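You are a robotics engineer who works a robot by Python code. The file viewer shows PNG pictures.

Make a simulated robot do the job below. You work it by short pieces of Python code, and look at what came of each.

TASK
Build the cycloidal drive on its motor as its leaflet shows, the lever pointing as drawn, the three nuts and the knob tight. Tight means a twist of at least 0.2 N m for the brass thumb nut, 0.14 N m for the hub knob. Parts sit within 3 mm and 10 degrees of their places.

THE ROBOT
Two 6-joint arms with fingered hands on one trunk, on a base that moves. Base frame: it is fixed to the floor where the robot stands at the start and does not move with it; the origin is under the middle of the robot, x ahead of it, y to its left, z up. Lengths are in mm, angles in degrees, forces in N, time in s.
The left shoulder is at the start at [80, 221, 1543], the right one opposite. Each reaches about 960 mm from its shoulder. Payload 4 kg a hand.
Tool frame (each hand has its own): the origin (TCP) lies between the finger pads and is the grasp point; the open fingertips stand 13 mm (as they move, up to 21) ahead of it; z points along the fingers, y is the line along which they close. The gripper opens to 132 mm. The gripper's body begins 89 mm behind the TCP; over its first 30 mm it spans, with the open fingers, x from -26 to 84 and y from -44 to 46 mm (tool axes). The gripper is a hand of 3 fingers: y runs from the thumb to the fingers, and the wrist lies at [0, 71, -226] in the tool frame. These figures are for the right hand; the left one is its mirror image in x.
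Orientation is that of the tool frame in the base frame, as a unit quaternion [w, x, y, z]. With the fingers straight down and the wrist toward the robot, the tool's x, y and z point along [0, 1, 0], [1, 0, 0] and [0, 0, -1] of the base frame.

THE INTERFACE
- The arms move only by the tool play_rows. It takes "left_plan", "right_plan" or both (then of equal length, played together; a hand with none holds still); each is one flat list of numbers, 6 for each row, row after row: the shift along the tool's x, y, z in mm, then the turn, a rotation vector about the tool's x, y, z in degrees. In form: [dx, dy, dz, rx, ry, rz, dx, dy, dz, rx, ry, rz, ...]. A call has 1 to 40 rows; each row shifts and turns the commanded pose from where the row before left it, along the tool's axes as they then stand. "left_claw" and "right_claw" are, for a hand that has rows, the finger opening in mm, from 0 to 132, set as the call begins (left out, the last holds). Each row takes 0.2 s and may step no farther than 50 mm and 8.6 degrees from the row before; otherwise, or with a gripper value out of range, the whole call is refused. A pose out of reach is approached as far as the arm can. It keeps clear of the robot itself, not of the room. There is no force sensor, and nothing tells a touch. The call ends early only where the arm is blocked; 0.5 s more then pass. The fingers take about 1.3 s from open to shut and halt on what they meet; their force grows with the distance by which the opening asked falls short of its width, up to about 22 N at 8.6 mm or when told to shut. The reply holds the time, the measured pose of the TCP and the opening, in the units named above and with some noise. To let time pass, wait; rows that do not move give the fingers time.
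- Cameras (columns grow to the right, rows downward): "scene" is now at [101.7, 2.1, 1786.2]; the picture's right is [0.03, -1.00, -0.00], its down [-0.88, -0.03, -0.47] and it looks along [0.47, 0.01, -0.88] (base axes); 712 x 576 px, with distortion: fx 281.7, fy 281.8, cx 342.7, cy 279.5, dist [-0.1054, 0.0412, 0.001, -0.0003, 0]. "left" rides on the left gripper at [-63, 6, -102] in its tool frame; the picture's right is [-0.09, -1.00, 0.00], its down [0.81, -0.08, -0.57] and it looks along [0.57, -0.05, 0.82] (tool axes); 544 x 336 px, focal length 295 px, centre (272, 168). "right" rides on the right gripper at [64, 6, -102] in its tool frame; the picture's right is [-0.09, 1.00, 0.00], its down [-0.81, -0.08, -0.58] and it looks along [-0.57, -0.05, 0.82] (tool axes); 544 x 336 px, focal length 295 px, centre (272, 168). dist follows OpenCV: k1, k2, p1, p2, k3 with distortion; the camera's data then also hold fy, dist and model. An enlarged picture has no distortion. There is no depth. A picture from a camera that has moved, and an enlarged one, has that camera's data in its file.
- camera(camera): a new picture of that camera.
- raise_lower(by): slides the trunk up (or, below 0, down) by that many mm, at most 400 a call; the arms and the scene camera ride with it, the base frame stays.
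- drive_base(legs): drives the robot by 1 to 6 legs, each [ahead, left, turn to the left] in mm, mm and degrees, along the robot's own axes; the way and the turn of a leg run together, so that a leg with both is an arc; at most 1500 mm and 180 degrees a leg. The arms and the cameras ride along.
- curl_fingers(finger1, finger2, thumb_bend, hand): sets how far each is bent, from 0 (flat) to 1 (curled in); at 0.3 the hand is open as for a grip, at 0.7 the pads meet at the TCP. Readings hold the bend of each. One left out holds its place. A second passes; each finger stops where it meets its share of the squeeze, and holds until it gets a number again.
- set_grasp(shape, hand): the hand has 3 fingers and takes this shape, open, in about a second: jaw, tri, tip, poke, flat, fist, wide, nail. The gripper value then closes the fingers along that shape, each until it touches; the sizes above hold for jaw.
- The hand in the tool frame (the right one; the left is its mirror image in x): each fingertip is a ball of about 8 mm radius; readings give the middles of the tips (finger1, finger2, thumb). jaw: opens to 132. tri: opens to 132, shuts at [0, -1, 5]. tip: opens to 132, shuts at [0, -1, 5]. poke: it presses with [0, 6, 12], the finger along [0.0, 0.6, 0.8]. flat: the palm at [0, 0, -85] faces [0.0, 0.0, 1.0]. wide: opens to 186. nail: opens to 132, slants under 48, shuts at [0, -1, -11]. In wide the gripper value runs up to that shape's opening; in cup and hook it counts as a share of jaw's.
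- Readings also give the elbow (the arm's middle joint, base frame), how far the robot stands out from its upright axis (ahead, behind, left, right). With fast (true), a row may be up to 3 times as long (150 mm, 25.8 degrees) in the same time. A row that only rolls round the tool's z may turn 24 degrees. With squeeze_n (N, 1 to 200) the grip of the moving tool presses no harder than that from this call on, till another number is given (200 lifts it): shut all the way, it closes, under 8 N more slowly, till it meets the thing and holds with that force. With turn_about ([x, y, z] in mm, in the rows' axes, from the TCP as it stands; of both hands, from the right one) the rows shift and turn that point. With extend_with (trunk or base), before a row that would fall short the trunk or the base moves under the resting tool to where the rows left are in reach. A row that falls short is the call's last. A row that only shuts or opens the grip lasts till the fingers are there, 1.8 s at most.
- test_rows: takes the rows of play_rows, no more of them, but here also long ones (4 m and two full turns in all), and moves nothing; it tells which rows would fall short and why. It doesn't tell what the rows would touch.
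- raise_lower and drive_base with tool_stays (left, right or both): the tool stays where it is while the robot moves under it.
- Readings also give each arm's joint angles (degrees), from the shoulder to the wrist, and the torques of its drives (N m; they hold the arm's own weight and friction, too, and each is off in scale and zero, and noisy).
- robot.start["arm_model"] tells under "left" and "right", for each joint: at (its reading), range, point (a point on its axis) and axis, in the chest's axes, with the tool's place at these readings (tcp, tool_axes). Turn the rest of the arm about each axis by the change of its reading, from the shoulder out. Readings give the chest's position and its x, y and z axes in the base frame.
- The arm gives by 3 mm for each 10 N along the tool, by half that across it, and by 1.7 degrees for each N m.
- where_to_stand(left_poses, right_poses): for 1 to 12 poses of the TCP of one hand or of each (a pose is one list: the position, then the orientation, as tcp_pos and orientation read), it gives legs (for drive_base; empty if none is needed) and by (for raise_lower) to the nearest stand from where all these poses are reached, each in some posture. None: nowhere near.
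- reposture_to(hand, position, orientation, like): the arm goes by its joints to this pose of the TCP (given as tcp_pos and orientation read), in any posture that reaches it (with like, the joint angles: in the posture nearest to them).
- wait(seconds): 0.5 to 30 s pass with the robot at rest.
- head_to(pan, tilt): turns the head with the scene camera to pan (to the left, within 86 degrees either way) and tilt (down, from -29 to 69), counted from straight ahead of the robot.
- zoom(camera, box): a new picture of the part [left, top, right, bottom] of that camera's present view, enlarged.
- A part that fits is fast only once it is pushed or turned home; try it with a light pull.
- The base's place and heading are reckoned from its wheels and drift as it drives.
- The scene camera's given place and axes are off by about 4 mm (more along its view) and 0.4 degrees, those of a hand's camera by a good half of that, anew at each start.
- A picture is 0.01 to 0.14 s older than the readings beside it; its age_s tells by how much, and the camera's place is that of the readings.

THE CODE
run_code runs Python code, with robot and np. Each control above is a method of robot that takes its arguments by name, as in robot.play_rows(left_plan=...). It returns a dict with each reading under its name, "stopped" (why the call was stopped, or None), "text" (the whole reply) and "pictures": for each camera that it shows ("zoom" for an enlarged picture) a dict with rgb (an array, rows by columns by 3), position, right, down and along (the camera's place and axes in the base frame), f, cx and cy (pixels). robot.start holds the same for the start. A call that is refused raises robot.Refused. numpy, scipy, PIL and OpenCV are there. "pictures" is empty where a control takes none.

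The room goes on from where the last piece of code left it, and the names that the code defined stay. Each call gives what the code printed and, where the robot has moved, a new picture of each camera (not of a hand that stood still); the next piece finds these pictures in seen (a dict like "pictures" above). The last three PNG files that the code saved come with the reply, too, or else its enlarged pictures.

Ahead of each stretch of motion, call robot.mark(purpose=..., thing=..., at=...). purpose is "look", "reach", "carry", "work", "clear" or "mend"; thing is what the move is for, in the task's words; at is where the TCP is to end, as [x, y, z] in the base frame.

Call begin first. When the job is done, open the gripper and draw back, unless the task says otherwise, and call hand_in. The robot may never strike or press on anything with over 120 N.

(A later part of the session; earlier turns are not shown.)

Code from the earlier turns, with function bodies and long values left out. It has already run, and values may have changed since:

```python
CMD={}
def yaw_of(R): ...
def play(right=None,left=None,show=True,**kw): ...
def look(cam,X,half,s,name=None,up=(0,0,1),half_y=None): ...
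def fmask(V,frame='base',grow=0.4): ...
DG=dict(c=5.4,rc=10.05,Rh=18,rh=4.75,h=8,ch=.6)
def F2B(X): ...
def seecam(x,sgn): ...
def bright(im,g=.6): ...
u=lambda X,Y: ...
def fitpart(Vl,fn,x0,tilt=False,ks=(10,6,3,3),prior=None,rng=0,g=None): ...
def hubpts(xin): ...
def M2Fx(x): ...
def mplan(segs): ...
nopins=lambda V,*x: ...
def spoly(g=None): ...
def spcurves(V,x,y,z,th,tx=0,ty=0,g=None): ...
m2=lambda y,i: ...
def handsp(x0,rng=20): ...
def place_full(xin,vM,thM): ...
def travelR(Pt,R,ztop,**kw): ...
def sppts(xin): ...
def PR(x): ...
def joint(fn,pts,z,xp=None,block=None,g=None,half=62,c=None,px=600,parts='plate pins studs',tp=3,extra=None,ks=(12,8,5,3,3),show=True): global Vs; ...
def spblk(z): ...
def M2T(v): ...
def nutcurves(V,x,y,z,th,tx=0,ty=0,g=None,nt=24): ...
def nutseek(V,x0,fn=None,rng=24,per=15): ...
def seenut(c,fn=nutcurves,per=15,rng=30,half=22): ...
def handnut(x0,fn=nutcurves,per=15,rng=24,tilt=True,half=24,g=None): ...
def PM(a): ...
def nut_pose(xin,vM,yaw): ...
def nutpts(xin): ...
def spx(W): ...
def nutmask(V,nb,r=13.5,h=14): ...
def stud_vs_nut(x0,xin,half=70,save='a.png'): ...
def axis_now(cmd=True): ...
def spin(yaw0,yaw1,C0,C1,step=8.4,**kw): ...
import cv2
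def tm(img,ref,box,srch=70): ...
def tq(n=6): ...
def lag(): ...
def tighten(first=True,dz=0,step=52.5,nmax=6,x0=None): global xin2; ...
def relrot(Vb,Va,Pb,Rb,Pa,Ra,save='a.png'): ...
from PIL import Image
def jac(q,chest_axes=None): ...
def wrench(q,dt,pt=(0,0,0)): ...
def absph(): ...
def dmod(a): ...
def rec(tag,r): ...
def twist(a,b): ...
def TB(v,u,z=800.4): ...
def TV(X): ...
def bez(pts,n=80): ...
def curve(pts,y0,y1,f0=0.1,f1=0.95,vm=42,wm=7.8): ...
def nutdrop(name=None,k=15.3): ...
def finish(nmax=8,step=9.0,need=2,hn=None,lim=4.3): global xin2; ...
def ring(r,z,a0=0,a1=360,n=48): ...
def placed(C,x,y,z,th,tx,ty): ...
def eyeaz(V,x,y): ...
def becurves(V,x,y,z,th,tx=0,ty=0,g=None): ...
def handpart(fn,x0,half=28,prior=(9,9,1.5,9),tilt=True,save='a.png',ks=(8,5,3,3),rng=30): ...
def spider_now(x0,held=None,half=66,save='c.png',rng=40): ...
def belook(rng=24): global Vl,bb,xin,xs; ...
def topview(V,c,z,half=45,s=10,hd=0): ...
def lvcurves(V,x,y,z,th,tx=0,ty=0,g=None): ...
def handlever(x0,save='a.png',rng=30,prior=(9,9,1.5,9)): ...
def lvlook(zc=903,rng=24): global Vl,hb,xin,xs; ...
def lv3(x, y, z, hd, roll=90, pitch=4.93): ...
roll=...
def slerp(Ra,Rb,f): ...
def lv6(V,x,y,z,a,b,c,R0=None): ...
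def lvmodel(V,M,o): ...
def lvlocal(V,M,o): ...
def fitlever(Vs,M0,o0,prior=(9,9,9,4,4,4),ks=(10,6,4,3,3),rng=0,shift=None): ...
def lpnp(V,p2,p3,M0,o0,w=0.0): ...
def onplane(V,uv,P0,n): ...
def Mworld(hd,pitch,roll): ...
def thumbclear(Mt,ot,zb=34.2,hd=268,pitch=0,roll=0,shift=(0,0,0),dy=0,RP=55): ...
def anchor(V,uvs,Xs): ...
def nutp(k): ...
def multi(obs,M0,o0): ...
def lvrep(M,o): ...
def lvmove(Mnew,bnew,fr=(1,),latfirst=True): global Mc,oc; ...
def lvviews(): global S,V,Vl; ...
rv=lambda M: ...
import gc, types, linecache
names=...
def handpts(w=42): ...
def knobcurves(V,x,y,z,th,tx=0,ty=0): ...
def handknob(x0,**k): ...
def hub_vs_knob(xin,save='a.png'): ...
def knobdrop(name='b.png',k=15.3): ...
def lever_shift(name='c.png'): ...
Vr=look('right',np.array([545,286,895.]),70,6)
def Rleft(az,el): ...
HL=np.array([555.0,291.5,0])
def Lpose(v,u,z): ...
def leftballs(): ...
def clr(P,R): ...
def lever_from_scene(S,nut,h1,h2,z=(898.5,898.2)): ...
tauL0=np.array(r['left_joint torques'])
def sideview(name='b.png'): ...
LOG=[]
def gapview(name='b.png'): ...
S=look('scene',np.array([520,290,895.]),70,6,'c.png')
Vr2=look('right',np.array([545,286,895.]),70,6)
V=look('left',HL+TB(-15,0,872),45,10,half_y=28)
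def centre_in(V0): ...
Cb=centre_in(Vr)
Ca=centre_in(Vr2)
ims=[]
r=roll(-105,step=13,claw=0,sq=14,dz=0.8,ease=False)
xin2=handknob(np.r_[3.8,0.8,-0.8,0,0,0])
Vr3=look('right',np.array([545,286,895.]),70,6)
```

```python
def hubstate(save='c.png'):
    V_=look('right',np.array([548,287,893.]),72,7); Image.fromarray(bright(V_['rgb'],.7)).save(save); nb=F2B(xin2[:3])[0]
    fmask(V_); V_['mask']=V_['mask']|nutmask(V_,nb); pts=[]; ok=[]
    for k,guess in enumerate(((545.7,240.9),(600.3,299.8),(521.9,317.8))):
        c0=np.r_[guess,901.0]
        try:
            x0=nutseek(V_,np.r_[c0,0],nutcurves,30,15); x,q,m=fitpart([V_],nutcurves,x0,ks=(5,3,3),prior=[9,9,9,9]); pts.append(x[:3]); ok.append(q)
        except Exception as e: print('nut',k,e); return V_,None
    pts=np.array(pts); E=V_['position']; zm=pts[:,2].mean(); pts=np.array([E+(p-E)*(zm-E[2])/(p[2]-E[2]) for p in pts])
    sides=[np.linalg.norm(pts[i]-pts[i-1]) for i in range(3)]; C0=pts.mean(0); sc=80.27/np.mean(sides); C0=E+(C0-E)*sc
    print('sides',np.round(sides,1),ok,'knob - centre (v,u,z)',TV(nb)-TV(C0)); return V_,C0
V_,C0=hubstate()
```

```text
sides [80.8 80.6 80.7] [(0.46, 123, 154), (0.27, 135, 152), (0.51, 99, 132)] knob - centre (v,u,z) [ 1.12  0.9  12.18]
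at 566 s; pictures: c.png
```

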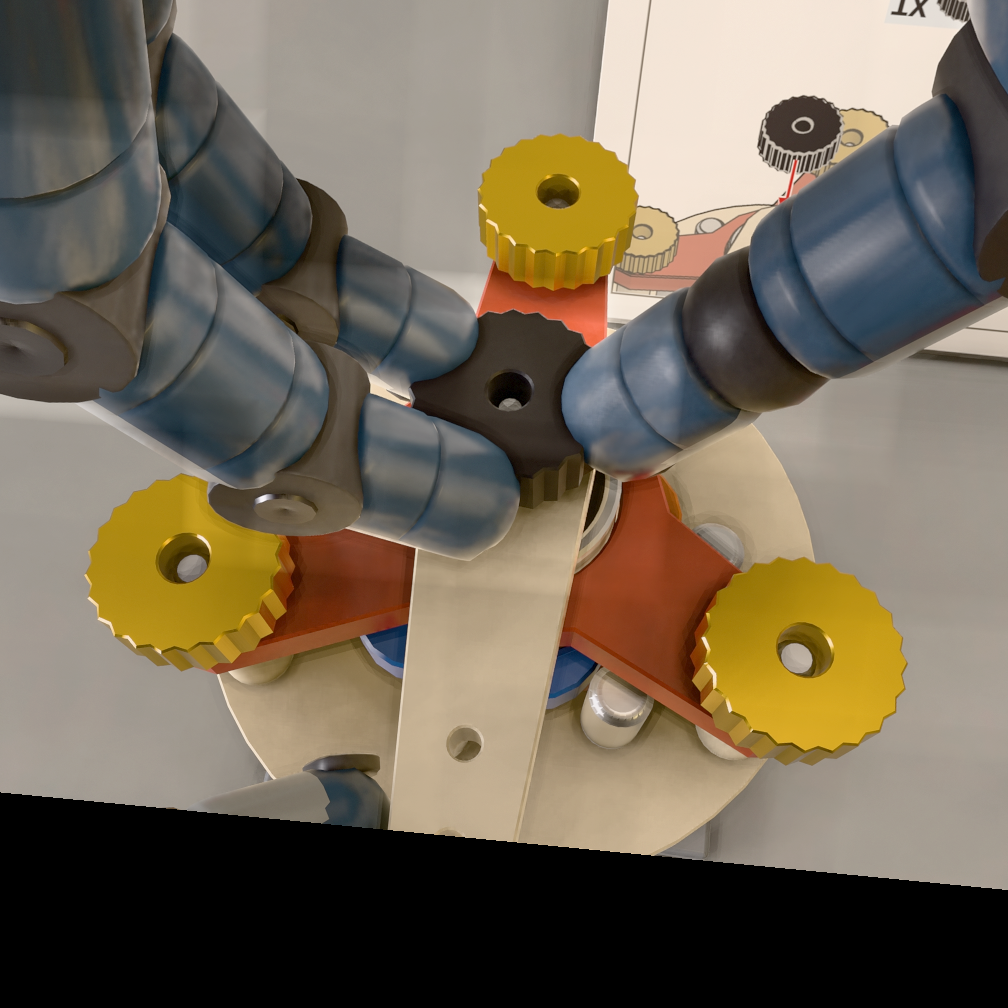

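```python
Cw=axis_now()[:2]; AX=np.array([-1.5,3.2,0]); d=Cw-axis_now()[:2]; print(d)
P,R=CMD['right']; PLf,RLf=CMD['left']
r=play(right=[(P+np.r_[d,-0.3],R)],left=[(PLf+TB(0,-0.3,2.0),RLf)])
xin2=handknob(xin2); rec('run',r); base_=LOG[-1]; prev=xin2[3]
for i in range(4):
    r=roll(-22.5,step=12,lead=0,ease=False); xin2=handknob(xin2); s_=dmod(xin2[3]-prev); prev=xin2[3]
    rec('run',r); print('slip',round(s_,1),'twist',twist(LOG[-1],base_),'left',r['left_tcp_pos'],r['right_fingertips'])
    if abs(s_)>2.5 or xin2[2]<-2.4: break
sideview('b.png'); V_,C0=hubstate()
```

```text
[-0.64 -1.42]
right t 566.9 pos [554.3 284.5 915. ] err [-3.55 -1.49 -0.7 ] rot err [-0.22 -0.05  0.02] yaw 116.0 w 12.9
left t 566.9 pos [430.  256.4 896.4] err [-0.92 -0.76 -0.96] rot err [-0.15  0.05 -0.06] yaw -152.7 w 131.9
in hand [ 6.59 -0.21 -0.81 12.2   1.92  2.69] (0.62, 54, 67)
   run tau [-0.71 15.7   0.39  6.26 -0.55 -0.58 -0.18] lag 0.01 ph 8.2
t 567.9 stopped None axis [554.91 286.88 914.  ] cmd [557.79 289.52 915.7 ] yaw 93.44 lag -0.06 w 13.0 tq -0.04 left [210.0, -130.0]
in hand [ 6.5  -0.91 -0.65 14.79  1.81  0.01] (0.47, 46, 64)
   run tau [ 0.14 17.42  0.31  5.32 -0.42 -0.49 -0.04] lag -0.06 ph 3.2
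slip 2.6 twist (np.float64(0.176), np.float64(-0.1), array([-0.17, -0.01,  0.17])) left [430.1, 256.5, 896.7] [[11.6, 10.6, 2.8], [-11.6, 17.1, 5.3], [0.5, -9.8, 1.9]]
sides [80.6 80.7 80.6] [(0.49, 124, 154), (0.25, 103, 122), (0.41, 115, 152)] knob - centre (v,u,z) [ 1.67 -0.41 12.36]
at 568 s; pictures: scene, right, a.png, b.png, c.png
```

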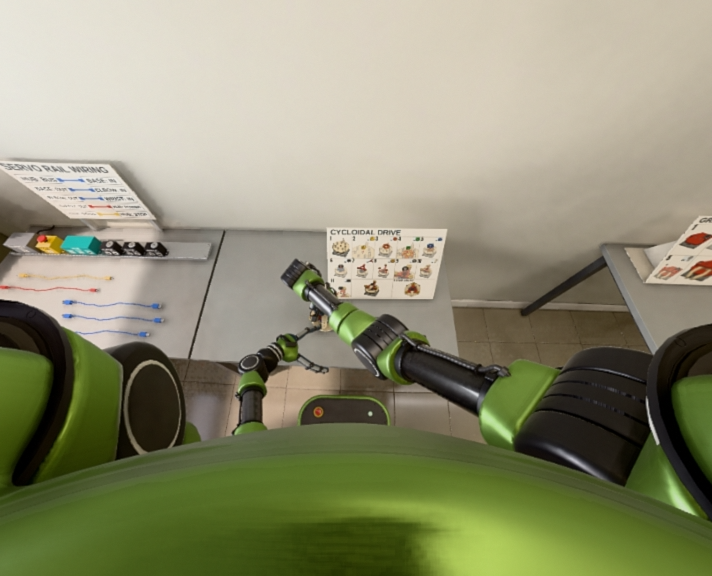

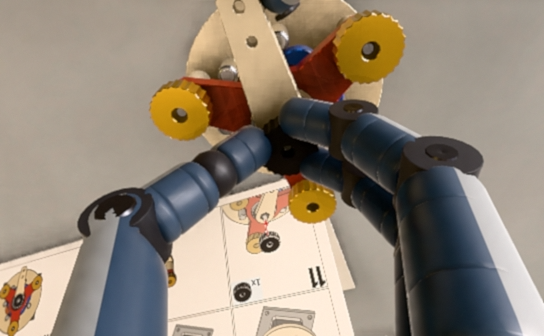

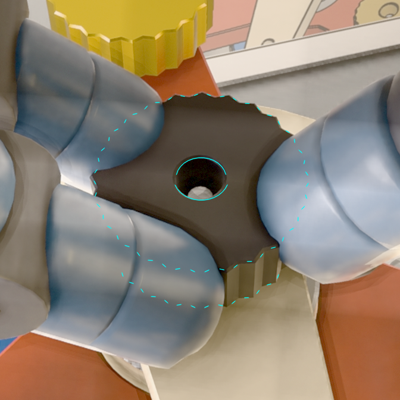

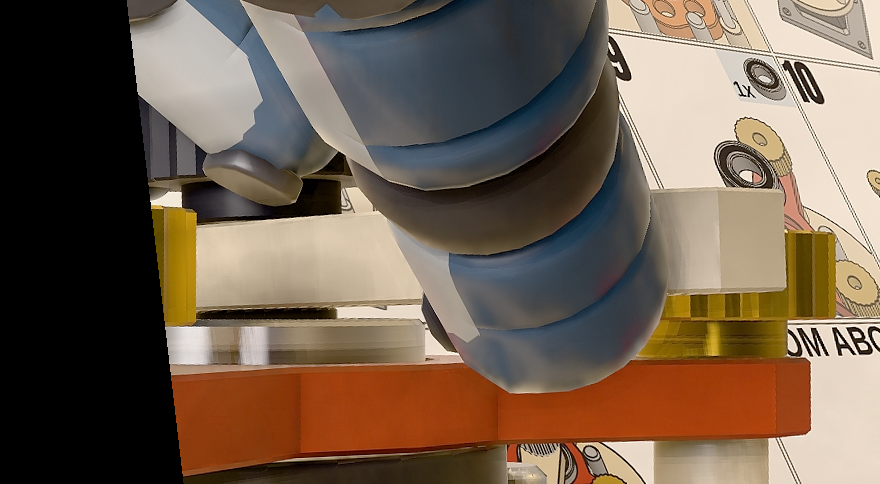

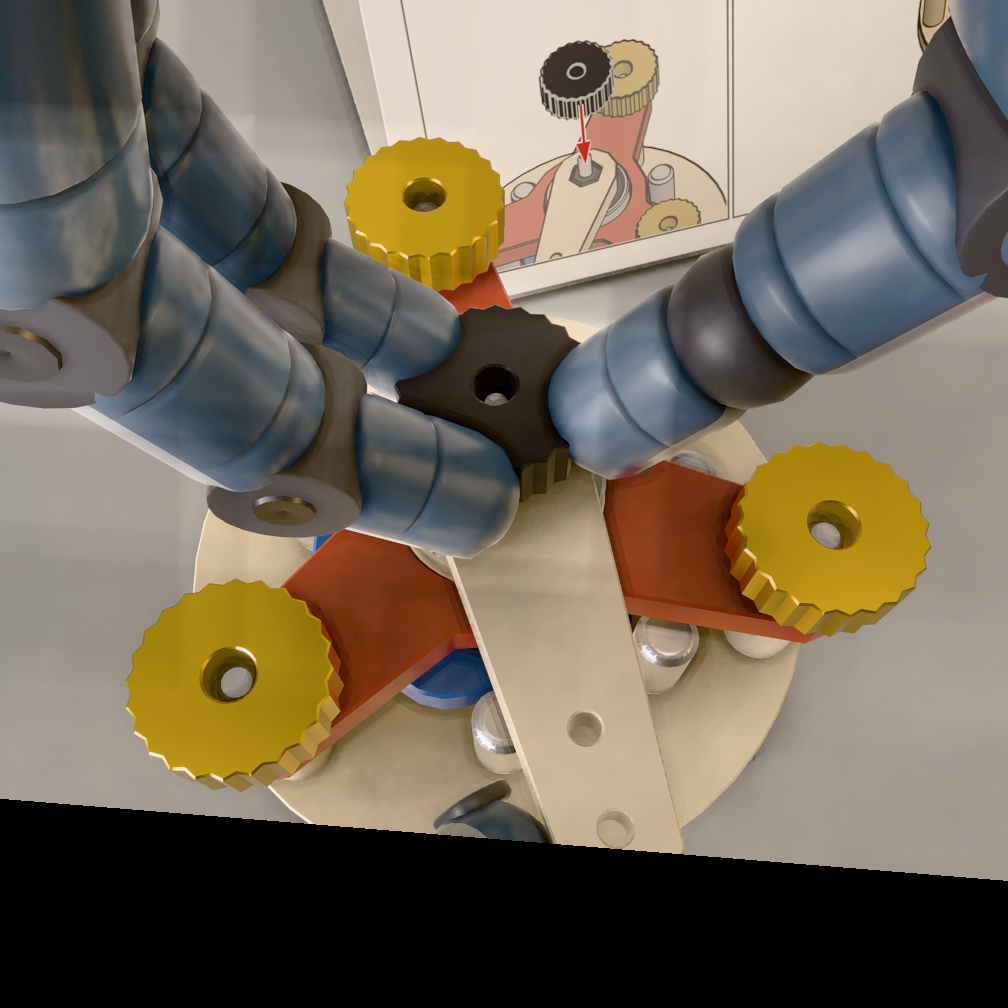

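```python
def lz(box): return robot.zoom(camera='left',box=box)['pictures']['zoom']['rgb']
BD=[120,120,210,176]; BN=[400,60,490,116]
RD=lz(BD); RN=lz(BN); print(RD.shape)
def left_give():
    h,w=RD.shape[:2]; bx=(70,50,w-70,h-50); k=w/90
    a,qa=tm(lz(BD),RD,bx,45); b,qb=tm(lz(BN),RN,bx,45)
    print('   left: far shift deg',np.round(np.degrees(a/k/295),2),'near px',np.round(b/k,2),round(qa,2),round(qb,2)); return a/k,b/k
left_give()
Cw=axis_now()[:2]; AX=np.array([-2.2,3.6,0]); d=Cw-axis_now()[:2]
a0=absph(); tot=0
for i in range(3):
    r=roll(-10,step=5,lead=0,ease=False,d=d,dz=0); d=(0,0); xin2=handknob(xin2); a=absph(); turned=(a0-a+2.5)%15-2.5; a0=a; tot+=turned
    rec('fin',r); print('   turned',round(turned,1),round(tot,1),'twist',twist(LOG[-1],base_),r['right_fingertips']); left_give()
    if xin2[2]<-2.4 or abs(xin2[1]-1.6)>4.8 or turned<3: break
sideview('b.png'); V_,C0=hubstate()
```

```text
(336, 544, 3)
   left: far shift deg [-0.  0.] near px [0. 0.] 0.99 1.0
t 568.9 stopped None axis [554.8  288.03 913.2 ] cmd [557.79 289.52 915.7 ] yaw 83.46 lag -0.04 w 12.5 tq -0.11 left [200.0, -140.0]
in hand [ 7.01 -1.75 -0.66 27.69  2.03 -0.26] (0.33, 46, 60)
   fin tau [-0.27 17.7   0.42  5.16 -0.19 -0.6  -0.11] lag -0.04 ph 6.2
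   turned 12.1 12.1 twist (np.float64(0.222), np.float64(1.1), array([-0.14,  0.24,  0.3 ])) [[11.7, 8.9, 3.1], [-11.8, 18.1, 4.7], [0.5, -9.8, 1.9]]
   left: far shift deg [-0.01 -0.  ] near px [-0.31 -0.73] 0.92 0.99
t 569.9 stopped None axis [553.73 288.03 914.39] cmd [557.79 289.52 915.7 ] yaw 73.56 lag 0.06 w 11.8 tq -0.03 left [190.0, -150.0]
in hand [ 7.17 -1.65 -0.7  27.43  2.08 -0.38] (0.34, 45, 58)
   fin tau [ 0.25 18.34  0.31  5.37 -0.33 -0.66 -0.03] lag 0.06 ph 11.0
   turned 10.2 22.2 twist (np.float64(0.266), np.float64(0.6), array([0.  , 0.13, 0.31])) [[12.6, 7.8, 3.2], [-11.8, 18.1, 4.7], [0.5, -9.8, 1.9]]
   left: far shift deg [-0.02 -0.  ] near px [-0.2  -0.74] 0.9 0.99
t 570.8 stopped None axis [554.67 288.84 914.8 ] cmd [557.79 289.52 915.7 ] yaw 63.51 lag 0.01 w 11.5 tq -0.01 left [180.0, -160.0]
in hand [ 7.15 -1.8  -0.81 27.71  1.79 -0.28] (0.33, 41, 54)
   fin tau [-0.14 18.07  0.28  5.47 -0.14 -0.67 -0.01] lag 0.01 ph 1.2
   turned 9.8 32.0 twist (np.float64(0.37), np.float64(1.2), array([0.04, 0.28, 0.46])) [[11.9, 6.7, 3.8], [-11.8, 18.1, 4.7], [0.5, -9.8, 1.9]]
   left: far shift deg [-0.03  0.  ] near px [-0.16 -0.76] 0.94 0.99
sides [78.8 76.5 86.6] [(0.57, 52, 60), (0.64, 22, 44), (0.96, 44, 154)] knob - centre (v,u,z) [ 1.24  2.35 10.55]
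at 571 s; pictures: scene, right, a.png, b.png, c.png
```

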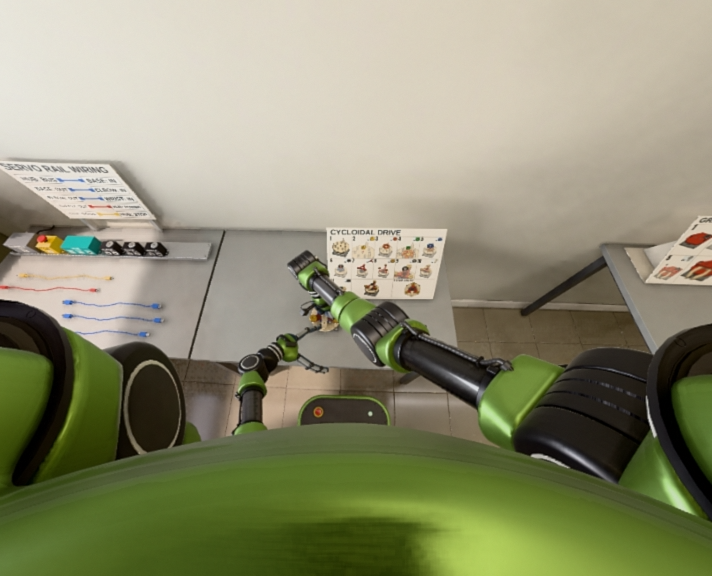

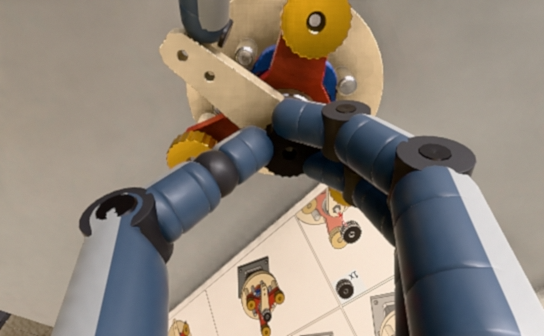

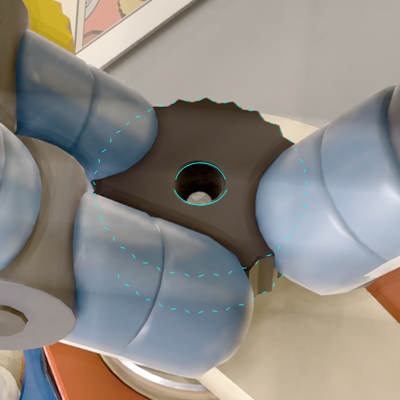

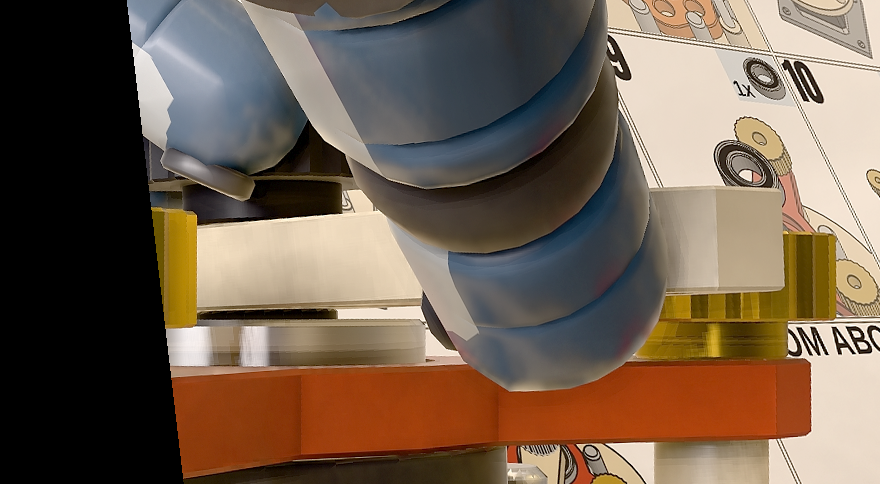

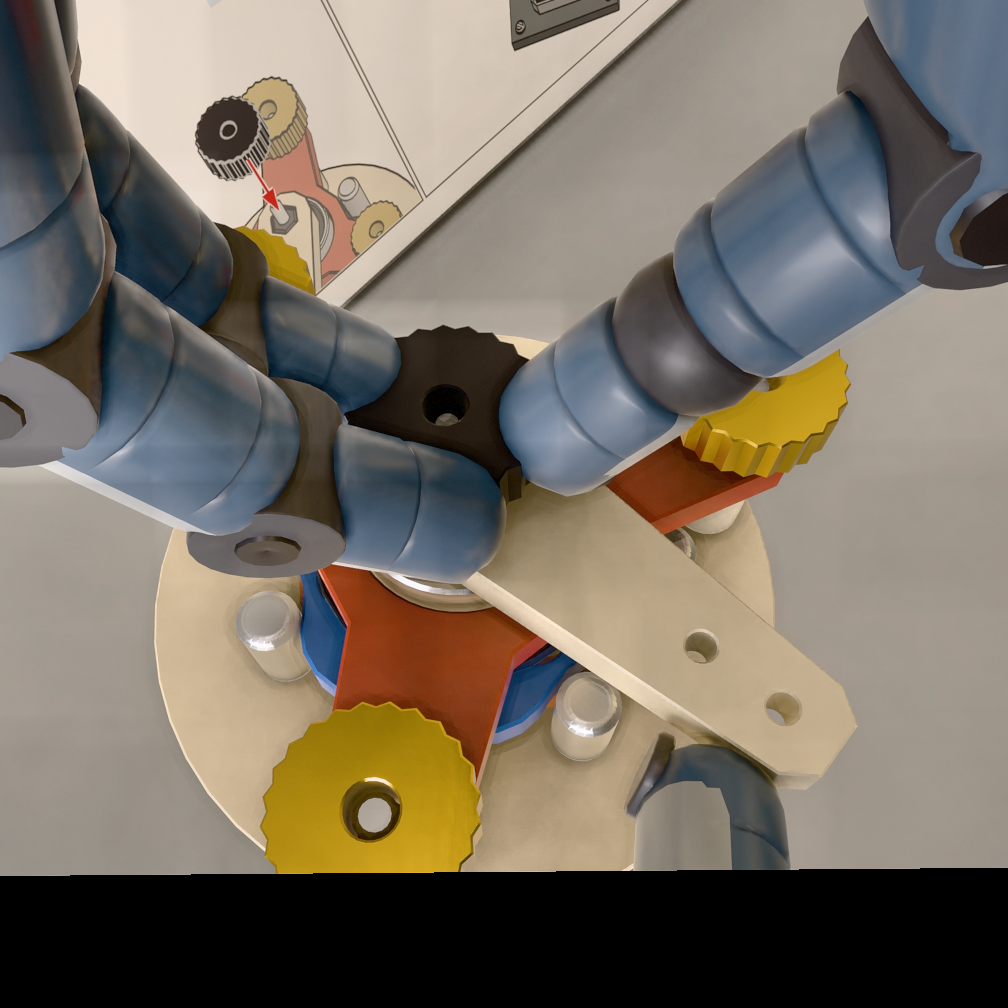

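```python
Cw=axis_now()[:2]; AX=np.array([0.0,2.2,0]); d=Cw-axis_now()[:2]; print(d)
P,R=CMD['right']
r=play(right=[(P,R),(P+np.r_[d,0.0],R)],right_claw=28,squeeze_n=200)
xin2=handknob(np.r_[4.5,0.5,-1.0,xin2[3],0,0]); rec('open',r); print('twist',twist(LOG[-2],LOG[-1])); left_give()
gapview('b.png'); sideview('c.png')
```

```text
[2.59 0.27]
right t 572.5 pos [552.6 287.  915.4] err [-4.21 -0.55 -0.3 ] rot err [-0.39 -0.14  0.01] yaw 63.5 w 28.9
in hand [ 4.42  1.59 -1.34 29.    1.83 -1.18] (0.26, 109, 144)
   open tau [-0.26 18.01  0.4   5.02 -0.23 -0.51 -0.17] lag 0.01 ph 2.5
twist (np.float64(0.224), np.float64(0.1), array([0.14, 0.03, 0.23]))
   left: far shift deg [-0. -0.] near px [-0.03 -0.72] 0.97 0.99
at 573 s; pictures: scene, right, a.png, b.png, c.png
```

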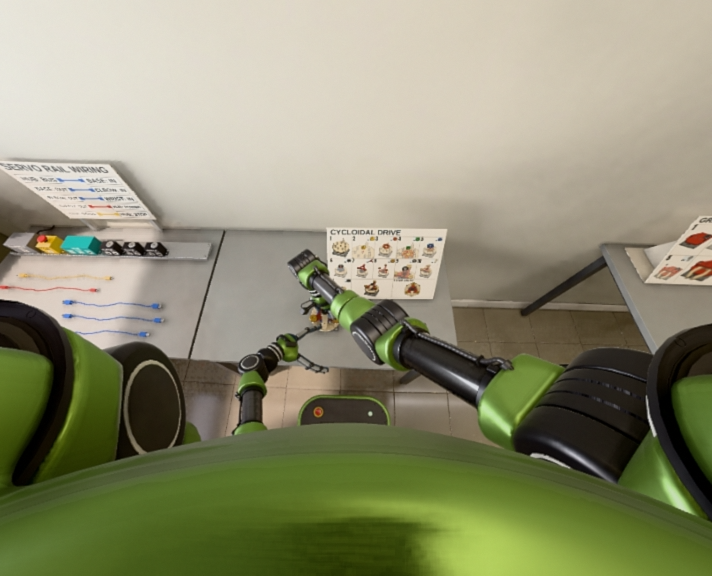

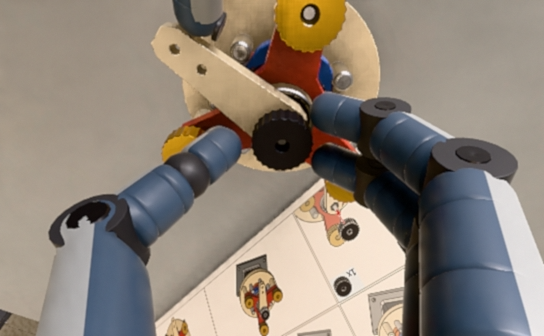

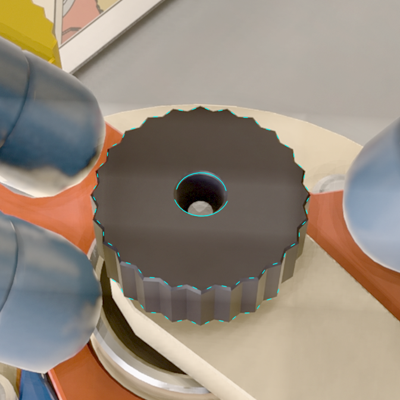

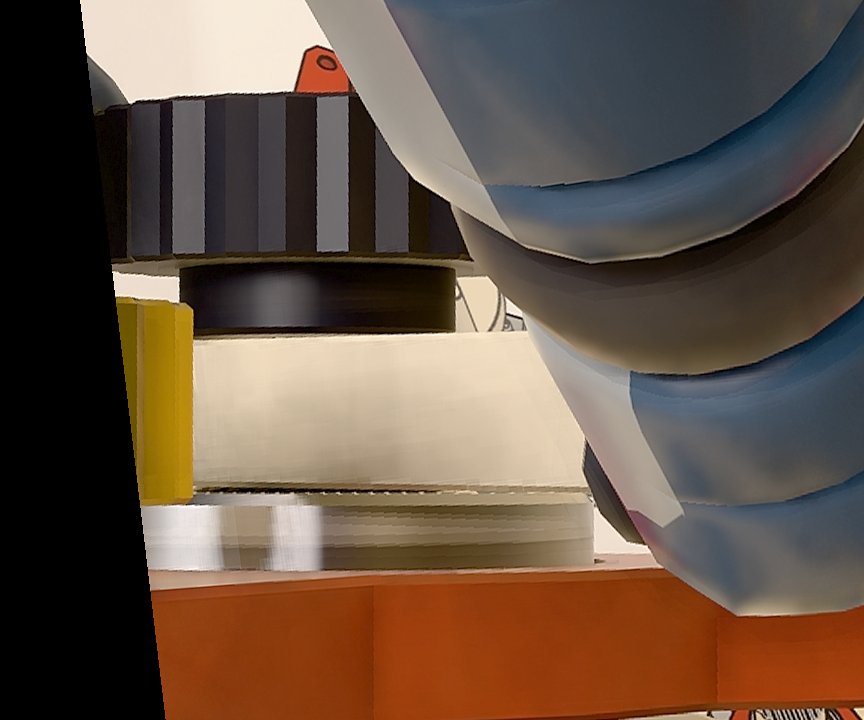

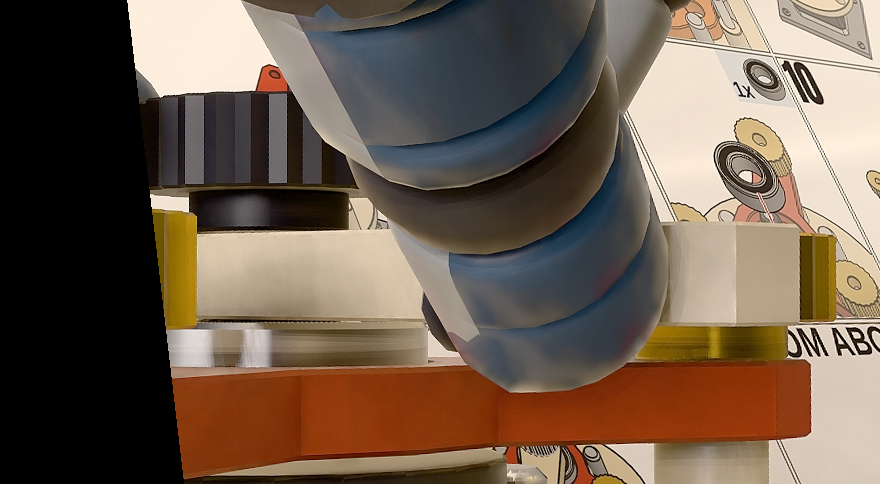

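```python
base_=LOG[-1]; a0=absph(); tot=0
r=roll(-10,step=5,claw=0,sq=14,dz=-0.6,ease=False); xin2=handknob(xin2); a=absph(); turned=(a0-a+2.5)%15-2.5; a0=a; tot+=turned
rec('fin',r); print('   turned',round(turned,1),round(tot,1),'twist',twist(LOG[-1],base_),r['right_fingertips']); g_=left_give()
for i in range(4):
    if xin2[2]<-2.4 or abs(xin2[1]-1.6)>4.0 or (turned<3 and i>0) or lag()>0.5 or abs(g_[0][0])>1.5: break
    r=roll(-10,step=5,lead=0,ease=False); xin2=handknob(xin2); a=absph(); turned=(a0-a+2.5)%15-2.5; a0=a; tot+=turned
    rec('fin',r); print('   turned',round(turned,1),round(tot,1),'twist',twist(LOG[-1],base_),r['right_fingertips']); g_=left_give()
sideview('b.png'); Vr3=look('right',np.array([545,286,895.]),70,6); Image.fromarray(bright(Vr3['rgb'],.7)).save('c.png')
```

```text
t 574.3 stopped None axis [554.91 288.67 914.59] cmd [557.79 289.52 915.1 ] yaw 53.53 lag 0.03 w 15.9 tq 0.01 left [170.0, -170.0]
in hand [ 5.33  0.65 -0.66 30.67  2.32 -0.28] (0.3, 50, 69)
   fin tau [ 0.5  18.62  0.44  5.03 -0.21 -0.42  0.01] lag 0.03 ph 9.2
   turned 8.3 8.3 twist (np.float64(0.21), np.float64(-0.2), array([-0.09, -0.05,  0.2 ])) [[12.0, 11.9, 4.0], [-11.9, 15.3, 3.8], [-0.5, -11.3, 2.0]]
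   left: far shift deg [-0.03  0.  ] near px [-0.13 -0.7 ] 0.98 0.99
t 575.2 stopped None axis [554.79 288.72 914.69] cmd [557.79 289.52 915.1 ] yaw 43.59 lag 0.09 w 15.4 tq 0.18 left [160.0, -180.0]
in hand [ 5.57  0.71 -0.77 37.27  2.28 -0.32] (0.31, 50, 68)
   fin tau [ 1.23 19.63  0.41  5.81 -0.57 -0.08  0.18] lag 0.09 ph 5.9
   turned 3.3 11.7 twist (np.float64(0.276), np.float64(-1.5), array([-0.47, -0.34,  0.17])) [[12.4, 11.0, 4.0], [-11.9, 15.3, 3.8], [-0.5, -11.3, 2.0]]
   left: far shift deg [-0.01 -0.01] near px [ 0.09 -0.89] 0.9 0.99
t 576.1 stopped None axis [552.43 288.92 915.  ] cmd [557.79 289.52 915.1 ] yaw 33.54 lag 0.04 w 14.3 tq 0.26 left [150.0, -190.0]
in hand [ 5.45 -0.44 -0.61 47.1   2.91 -0.75] (0.29, 43, 62)
   fin tau [ 1.72 17.15  0.28  5.65 -0.78 -0.69  0.26] lag 0.04 ph 5.6
   turned 0.2 11.9 twist (np.float64(0.222), np.float64(-2.8), array([ 0.02, -0.64,  0.03])) [[11.9, 9.5, 2.9], [-12.2, 15.2, 5.1], [0.6, -11.7, 2.7]]
   left: far shift deg [-0.   -0.03] near px [-0.88 -0.54] 0.98 0.98
at 576 s; pictures: scene, right, a.png, b.png, c.png
```

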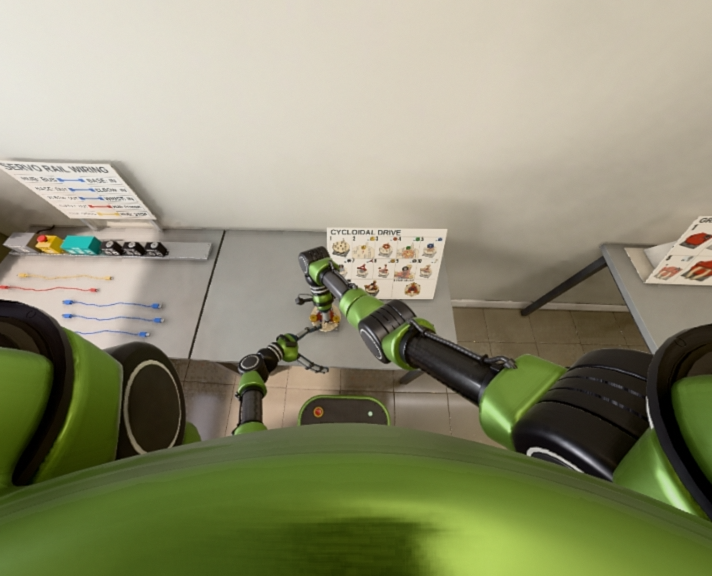

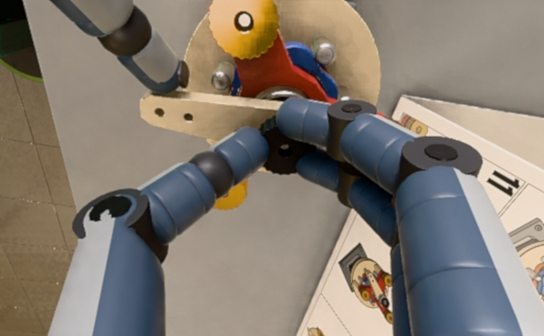

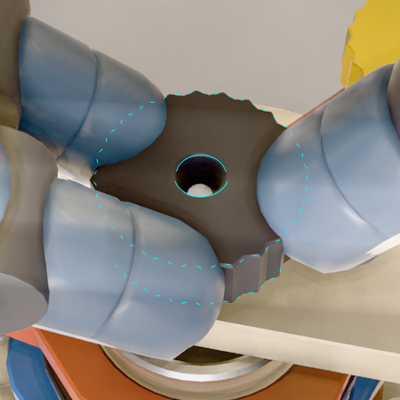

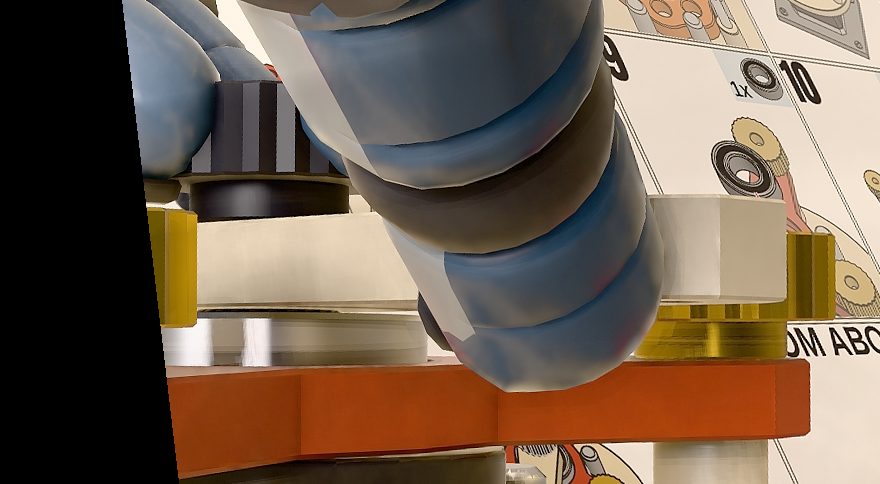

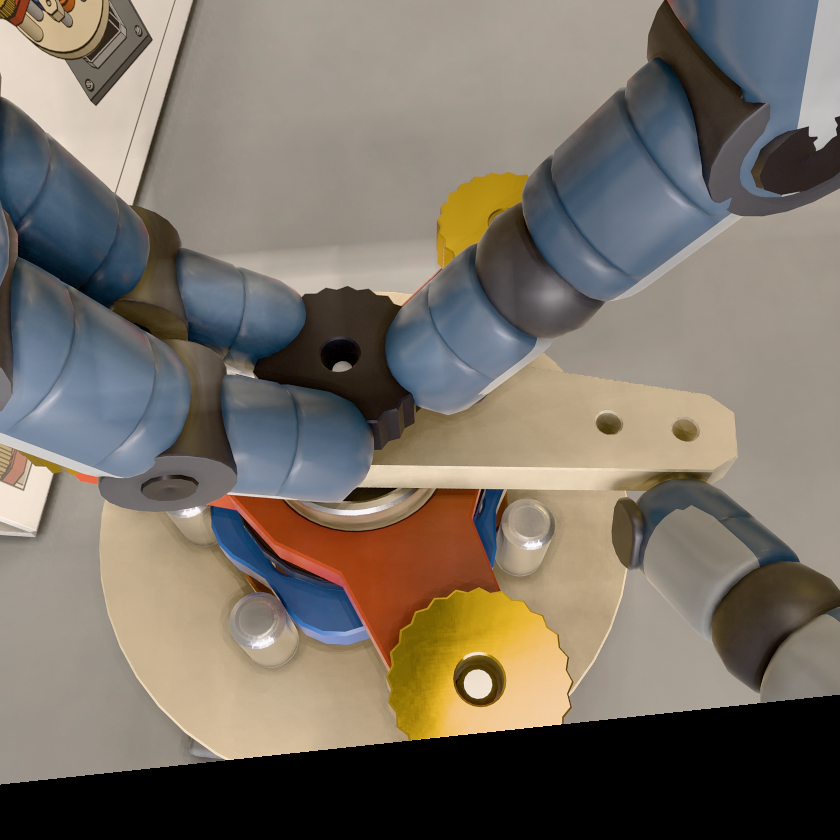

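```python
PIC=[robot.camera(camera='right')['pictures']['right']]; YC=[yaw_of(CMD['right'][1])]
for i in range(3):
    kw=dict(claw=0,sq=200,lead=1,dz=-0.5) if i==0 else dict(lead=0)
    r=roll(-8,step=4,ease=False,**kw); xin2=handknob(xin2); a=absph(); turned=(a0-a+2.5)%15-2.5; a0=a; tot+=turned
    rec('fin',r); print('   turned',round(turned,1),round(tot,1),'twist',twist(LOG[-1],base_),r['right_fingertips'],r['left_fingertips'][2],r['left_tcp_pos'],np.array(r['left_joint torques'])-tauL0); g_=left_give()
    PIC.append(robot.camera(camera='right')['pictures']['right']); YC.append(yaw_of(CMD['right'][1]))
    if xin2[2]<-2.4 or abs(xin2[1]-1.6)>4.0 or (turned<2.5 and i>0) or r['right_fingertips'][0][1]<6: break
sideview('b.png'); Vr3=look('right',np.array([545,286,895.]),70,6); Image.fromarray(bright(Vr3['rgb'],.7)).save('c.png')
```

```text
t 577.2 stopped None axis [552.18 290.16 913.49] cmd [557.79 289.52 914.6 ] yaw 25.73 lag 0.23 w 11.3 tq 0.4 left [140.0, -200.0]
in hand [ 6.1  -0.74 -0.3  52.33  2.72 -0.73] (0.44, 44, 59)
   fin tau [ 2.17 15.85  0.23  4.95 -0.99 -0.58  0.4 ] lag 0.23 ph 3.1
   turned 2.6 14.4 twist (np.float64(0.312), np.float64(-3.5), array([-0.22, -0.81,  0.06])) [[12.6, 9.1, 2.5], [-11.8, 17.0, 5.4], [0.1, -9.3, 1.5]] [0.2, -75.6, 4.1] [430.0, 257.2, 895.9] [-0.09  0.44  0.22 -0.01 -0.08 -0.21 -0.05]
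   left: far shift deg [-0.   -0.03] near px [-0.56 -0.69] 0.93 0.98
t 578.0 stopped None axis [552.69 291.17 913.79] cmd [557.79 289.52 914.6 ] yaw 17.82 lag 0.32 w 11.6 tq 0.63 left [130.0, -210.0]
in hand [ 6.31 -1.06 -0.3  56.42  2.31 -0.83] (0.23, 42, 54)
   fin tau [ 3.22 17.08  0.28  5.46 -1.25 -0.69  0.63] lag 0.32 ph 14.2
   turned 3.8 18.3 twist (np.float64(0.448), np.float64(-4.9), array([-0.31, -1.12,  0.11])) [[12.1, 7.0, 2.5], [-11.8, 17.0, 5.4], [0.1, -9.3, 1.5]] [0.2, -75.6, 4.1] [430.8, 257.3, 896.6] [-0.41  0.18 -0.14  0.01 -0.01  0.   -0.06]
   left: far shift deg [-0.01 -0.05] near px [-0.82 -0.59] 0.9 0.98
t 578.9 stopped None axis [552.77 289.97 913.7 ] cmd [557.79 289.52 914.6 ] yaw 9.66 lag 0.16 w 11.3 tq 0.67 left [120.0, -220.0]
in hand [ 6.33 -1.38 -0.61 57.88  1.94 -0.92] (0.52, 41, 54)
   fin tau [ 3.41 16.36  0.24  5.9  -1.27 -0.71  0.67] lag 0.16 ph 7.5
   turned 6.7 25.0 twist (np.float64(0.49), np.float64(-4.9), array([-0.41, -1.14,  0.14])) [[12.1, 7.0, 2.5], [-11.8, 17.0, 5.4], [0.1, -9.3, 1.5]] [0.2, -75.6, 4.1] [431.0, 257.1, 896.6] [ 0.43  0.18  0.59 -0.4  -0.1  -0.07 -0.07]
   left: far shift deg [-0.01 -0.04] near px [-0.78 -0.56] 0.94 0.98
at 579 s; pictures: scene, right, a.png, b.png, c.png
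```

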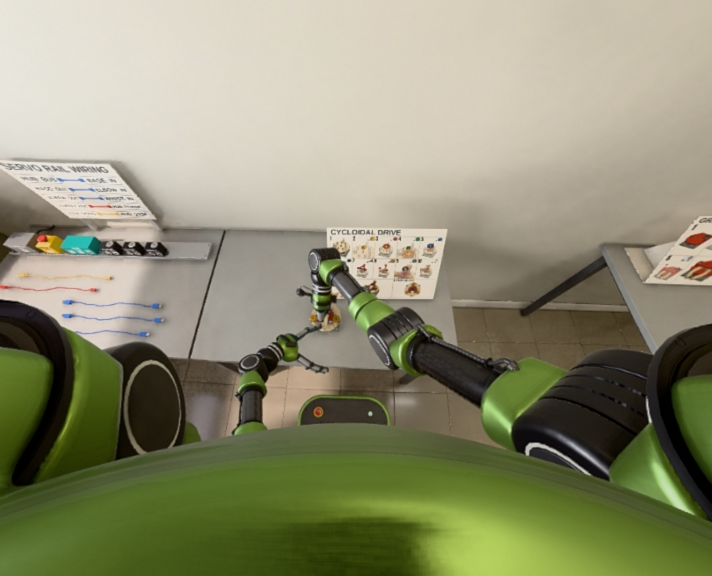

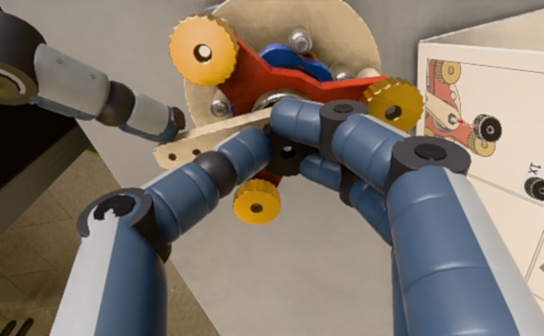

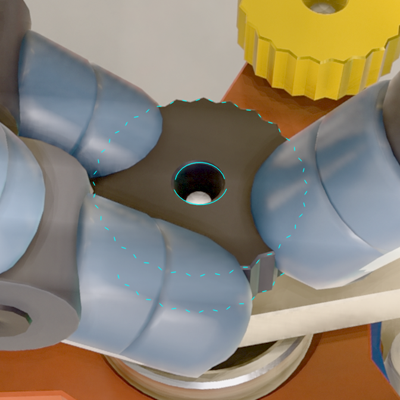

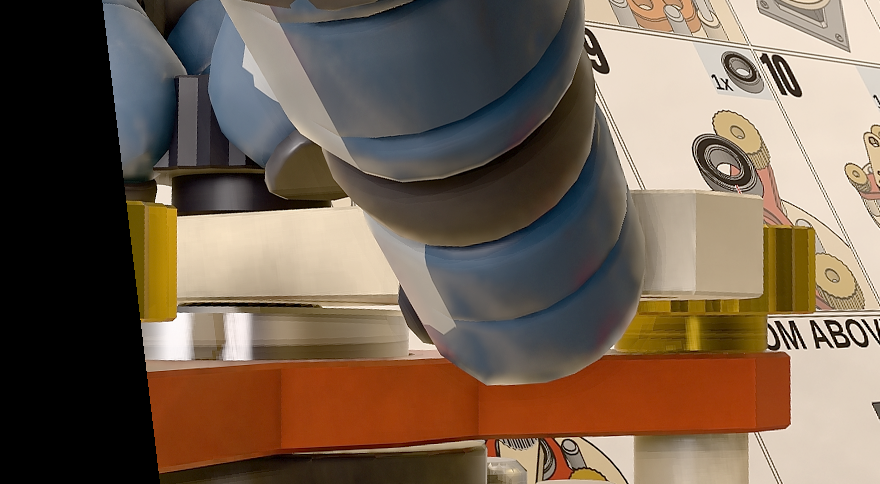

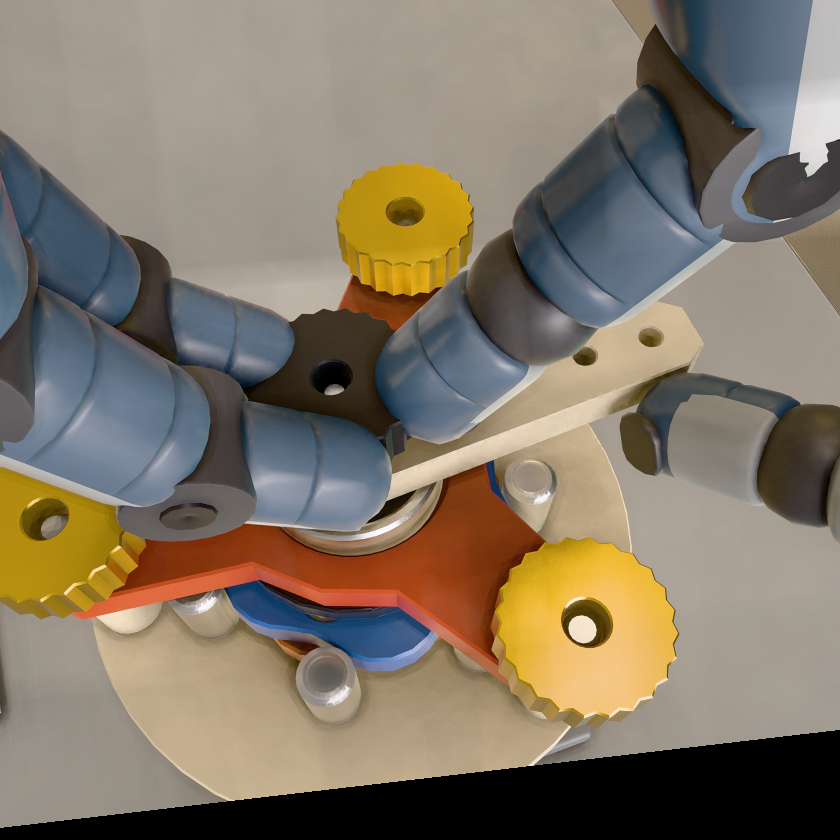

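```python
def mw(a):
    out,tcp,Rt_=jac(a['q']); A=np.array([Rt_.T@o[0] for o in out[3:]]); w=Rt_.T@(out[4][1]-tcp)
    return np.linalg.solve(A,a['tau'][4:]),w,np.linalg.cond(A)
for a in LOG:
    M_,w,c_=mw(a); Fx=M_[1]/(-w[2]/1000+0.005)
    print(a['tag'],'yaw %.0f'%a['yaw'],np.round(M_,2),'Fx %.1f'%Fx,'T %.2f'%(M_[2]-Fx*w[1]/1000),'lag %.2f'%a['lag'],'cond %.1f'%c_,np.round(a['q'][4:]))
print(w)
def relyaw(A,B):
    sift=cv2.SIFT_create(3000); ms=[]
    def prep(V):
        g=cv2.resize(cv2.cvtColor(V['rgb'],cv2.COLOR_RGB2GRAY),None,fx=3,fy=3,interpolation=cv2.INTER_CUBIC); return sift.detectAndCompute(g,None)
    ka,da=prep(A); kb,db=prep(B); m=cv2.BFMatcher().knnMatch(da,db,k=2); m=[x for x,y in m if x.distance<0.7*y.distance]
    pa=(np.array([ka[x.queryIdx].pt for x in m])+0.5)/3-0.5; pb=(np.array([kb[x.trainIdx].pt for x in m])+0.5)/3-0.5
    return pa,pb
pa,pb=relyaw(PIC[0],PIC[1]); print(len(pa))
im=np.hstack([p['rgb'] for p in PIC[:2]]).copy(); im=cv2.resize(im,None,fx=1.5,fy=1.5)
for a,b in zip(pa,pb):
    cv2.circle(im,tuple(int(v*1.5) for v in a),3,(0,255,0),1); cv2.circle(im,(int((b[0]+544)*1.5),int(b[1]*1.5)),3,(0,255,0),1)
Image.fromarray(im).save('a.png')
```

```text
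open yaw -139 [ 0.54  0.09 -0.12] Fx 0.4 T -0.15 lag -0.03 cond 2.3 [ -16.  -46. -155.]
run yaw -110 [ 0.32 -0.16 -0.09] Fx -0.7 T -0.04 lag 0.19 cond 2.4 [ 14. -46. 157.]
open yaw -139 [ 0.55  0.03 -0.05] Fx 0.1 T -0.06 lag 0.07 cond 2.4 [ -16.  -46. -155.]
run yaw 116 [ 0.43 -0.04 -0.01] Fx -0.2 T 0.01 lag 0.02 cond 1.2 [ -32. -101.  -52.]
run yaw 116 [ 0.82  0.19 -0.08] Fx 0.8 T -0.13 lag 0.01 cond 1.2 [ -32. -101.  -52.]
run yaw 93 [ 0.66 -0.06 -0.11] Fx -0.3 T -0.09 lag -0.06 cond 1.4 [ -22. -107.  -33.]
fin yaw 83 [ 0.65  0.09 -0.07] Fx 0.4 T -0.10 lag -0.04 cond 1.4 [ -16. -109.  -24.]
fin yaw 74 [ 0.73 -0.12 -0.14] Fx -0.5 T -0.10 lag 0.06 cond 1.4 [ -10. -110.  -15.]
fin yaw 64 [ 0.68 -0.06 -0.06] Fx -0.2 T -0.04 lag 0.01 cond 1.4 [  -4. -110.   -6.]
open yaw 64 [ 0.54 -0.08 -0.29] Fx -0.4 T -0.27 lag 0.01 cond 1.4 [  -4. -110.   -6.]
fin yaw 54 [ 0.41 -0.19 -0.15] Fx -0.8 T -0.09 lag 0.03 cond 1.4 [   2. -110.    3.]
fin yaw 44 [-0.03 -0.53 -0.21] Fx -2.3 T -0.05 lag 0.09 cond 1.4 [   7. -109.   11.]
fin yaw 34 [ 0.4  -0.88 -0.4 ] Fx -3.8 T -0.13 lag 0.04 cond 1.4 [  13. -109.   20.]
fin yaw 26 [ 0.1  -1.08 -0.38] Fx -4.7 T -0.05 lag 0.23 cond 1.4 [  18. -108.   27.]
fin yaw 18 [-0.05 -1.41 -0.36] Fx -6.1 T 0.07 lag 0.32 cond 1.3 [  22. -106.   34.]
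fin yaw 10 [-0.2  -1.45 -0.34] Fx -6.3 T 0.10 lag 0.16 cond 1.3 [  26. -104.   41.]
[  -0.01   70.69 -225.57]
133
at 579 s; pictures: a.png
```

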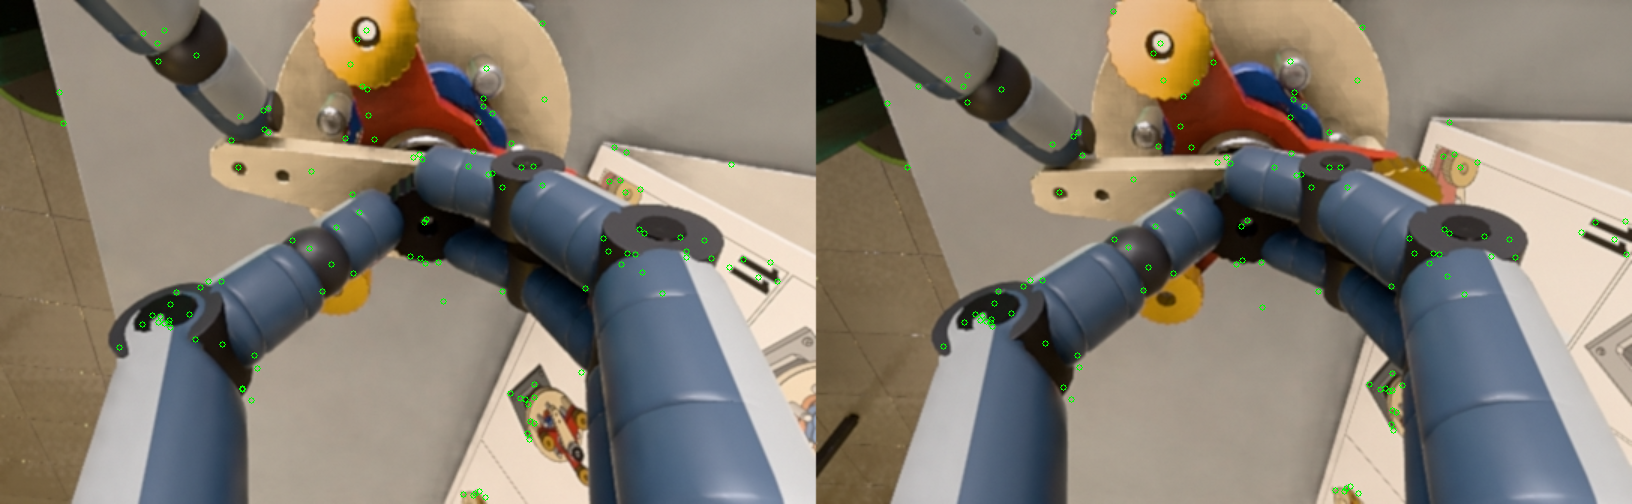

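```python
def Tnow():
    M_,w,c_=mw(LOG[-1]); Fx=M_[1]/(-w[2]/1000+0.005); return round(M_[2]-Fx*w[1]/1000+0.09+Fx*0.0048,2),round(Fx,1)
still=0
for i in range(4):
    r=roll(-8,step=4,ease=False,lead=0); xin2=handknob(xin2); a=absph(); turned=(a0-a+2.5)%15-2.5; a0=a; tot+=turned
    rec('fin',r); print('   turned',round(turned,1),round(tot,1),'T,Fx',Tnow(),r['right_fingertips'],r['left_fingertips'][2],r['left_tcp_pos'],np.array(r['left_joint torques'])-tauL0); g_=left_give()
    PIC.append(robot.camera(camera='right')['pictures']['right']); YC.append(yaw_of(CMD['right'][1]))
    still=still+1 if turned<2.5 else 0
    if xin2[2]<-2.4 or abs(xin2[1]-1.6)>4.5 or still>=2 or r['right_fingertips'][0][1]<4 or (Tnow()[0]>0.32 and lag()>0.5): break
sideview('b.png'); Vr3=look('right',np.array([545,286,895.]),70,6); Image.fromarray(bright(Vr3['rgb'],.7)).save('c.png')
```

```text
t 579.9 stopped None axis [551.9  291.77 915.  ] cmd [557.79 289.52 914.6 ] yaw 1.78 lag 0.28 w 11.3 tq 0.59 left [120.0, -230.0]
in hand [ 6.38 -1.69 -0.9  59.64  1.73 -0.27] (0.8, 37, 50)
   fin tau [ 2.77 16.07  0.3   6.3  -0.97 -0.59  0.59] lag 0.28 ph 1.4
   turned 6.1 31.1 T,Fx (np.float64(0.22), np.float64(-5.0)) [[11.7, 5.8, 2.9], [-11.8, 17.0, 5.4], [0.1, -9.3, 1.5]] [0.2, -75.6, 4.1] [431.0, 257.3, 896.6] [-0.38 -0.08  0.03  0.    0.   -0.17  0.  ]
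   left: far shift deg [-0.09 -0.03] near px [-1.3  -0.46] 0.93 0.98
t 580.8 stopped None axis [553.19 290.17 913.3 ] cmd [557.79 289.52 914.6 ] yaw -6.0 lag 0.5 w 11.2 tq 0.75 left [110.0, -230.0]
in hand [ 6.38 -3.   -2.9  59.23  0.21  1.84] (1.07, 36, 55)
   fin tau [ 4.1  14.18  0.24  5.37 -1.58 -0.51  0.75] lag 0.5 ph 8.2
   turned 8.2 39.3 T,Fx (np.float64(0.26), np.float64(-6.3)) [[12.3, 6.3, 3.9], [-11.8, 17.0, 5.4], [0.1, -9.3, 1.5]] [0.2, -75.6, 4.1] [430.7, 257.5, 896.5] [-0.56  0.81  0.19 -0.55 -0.14 -0.09 -0.04]
   left: far shift deg [-0.08 -0.06] near px [-1.28 -0.31] 0.91 0.98
at 581 s; pictures: scene, right, a.png, b.png, c.png
```

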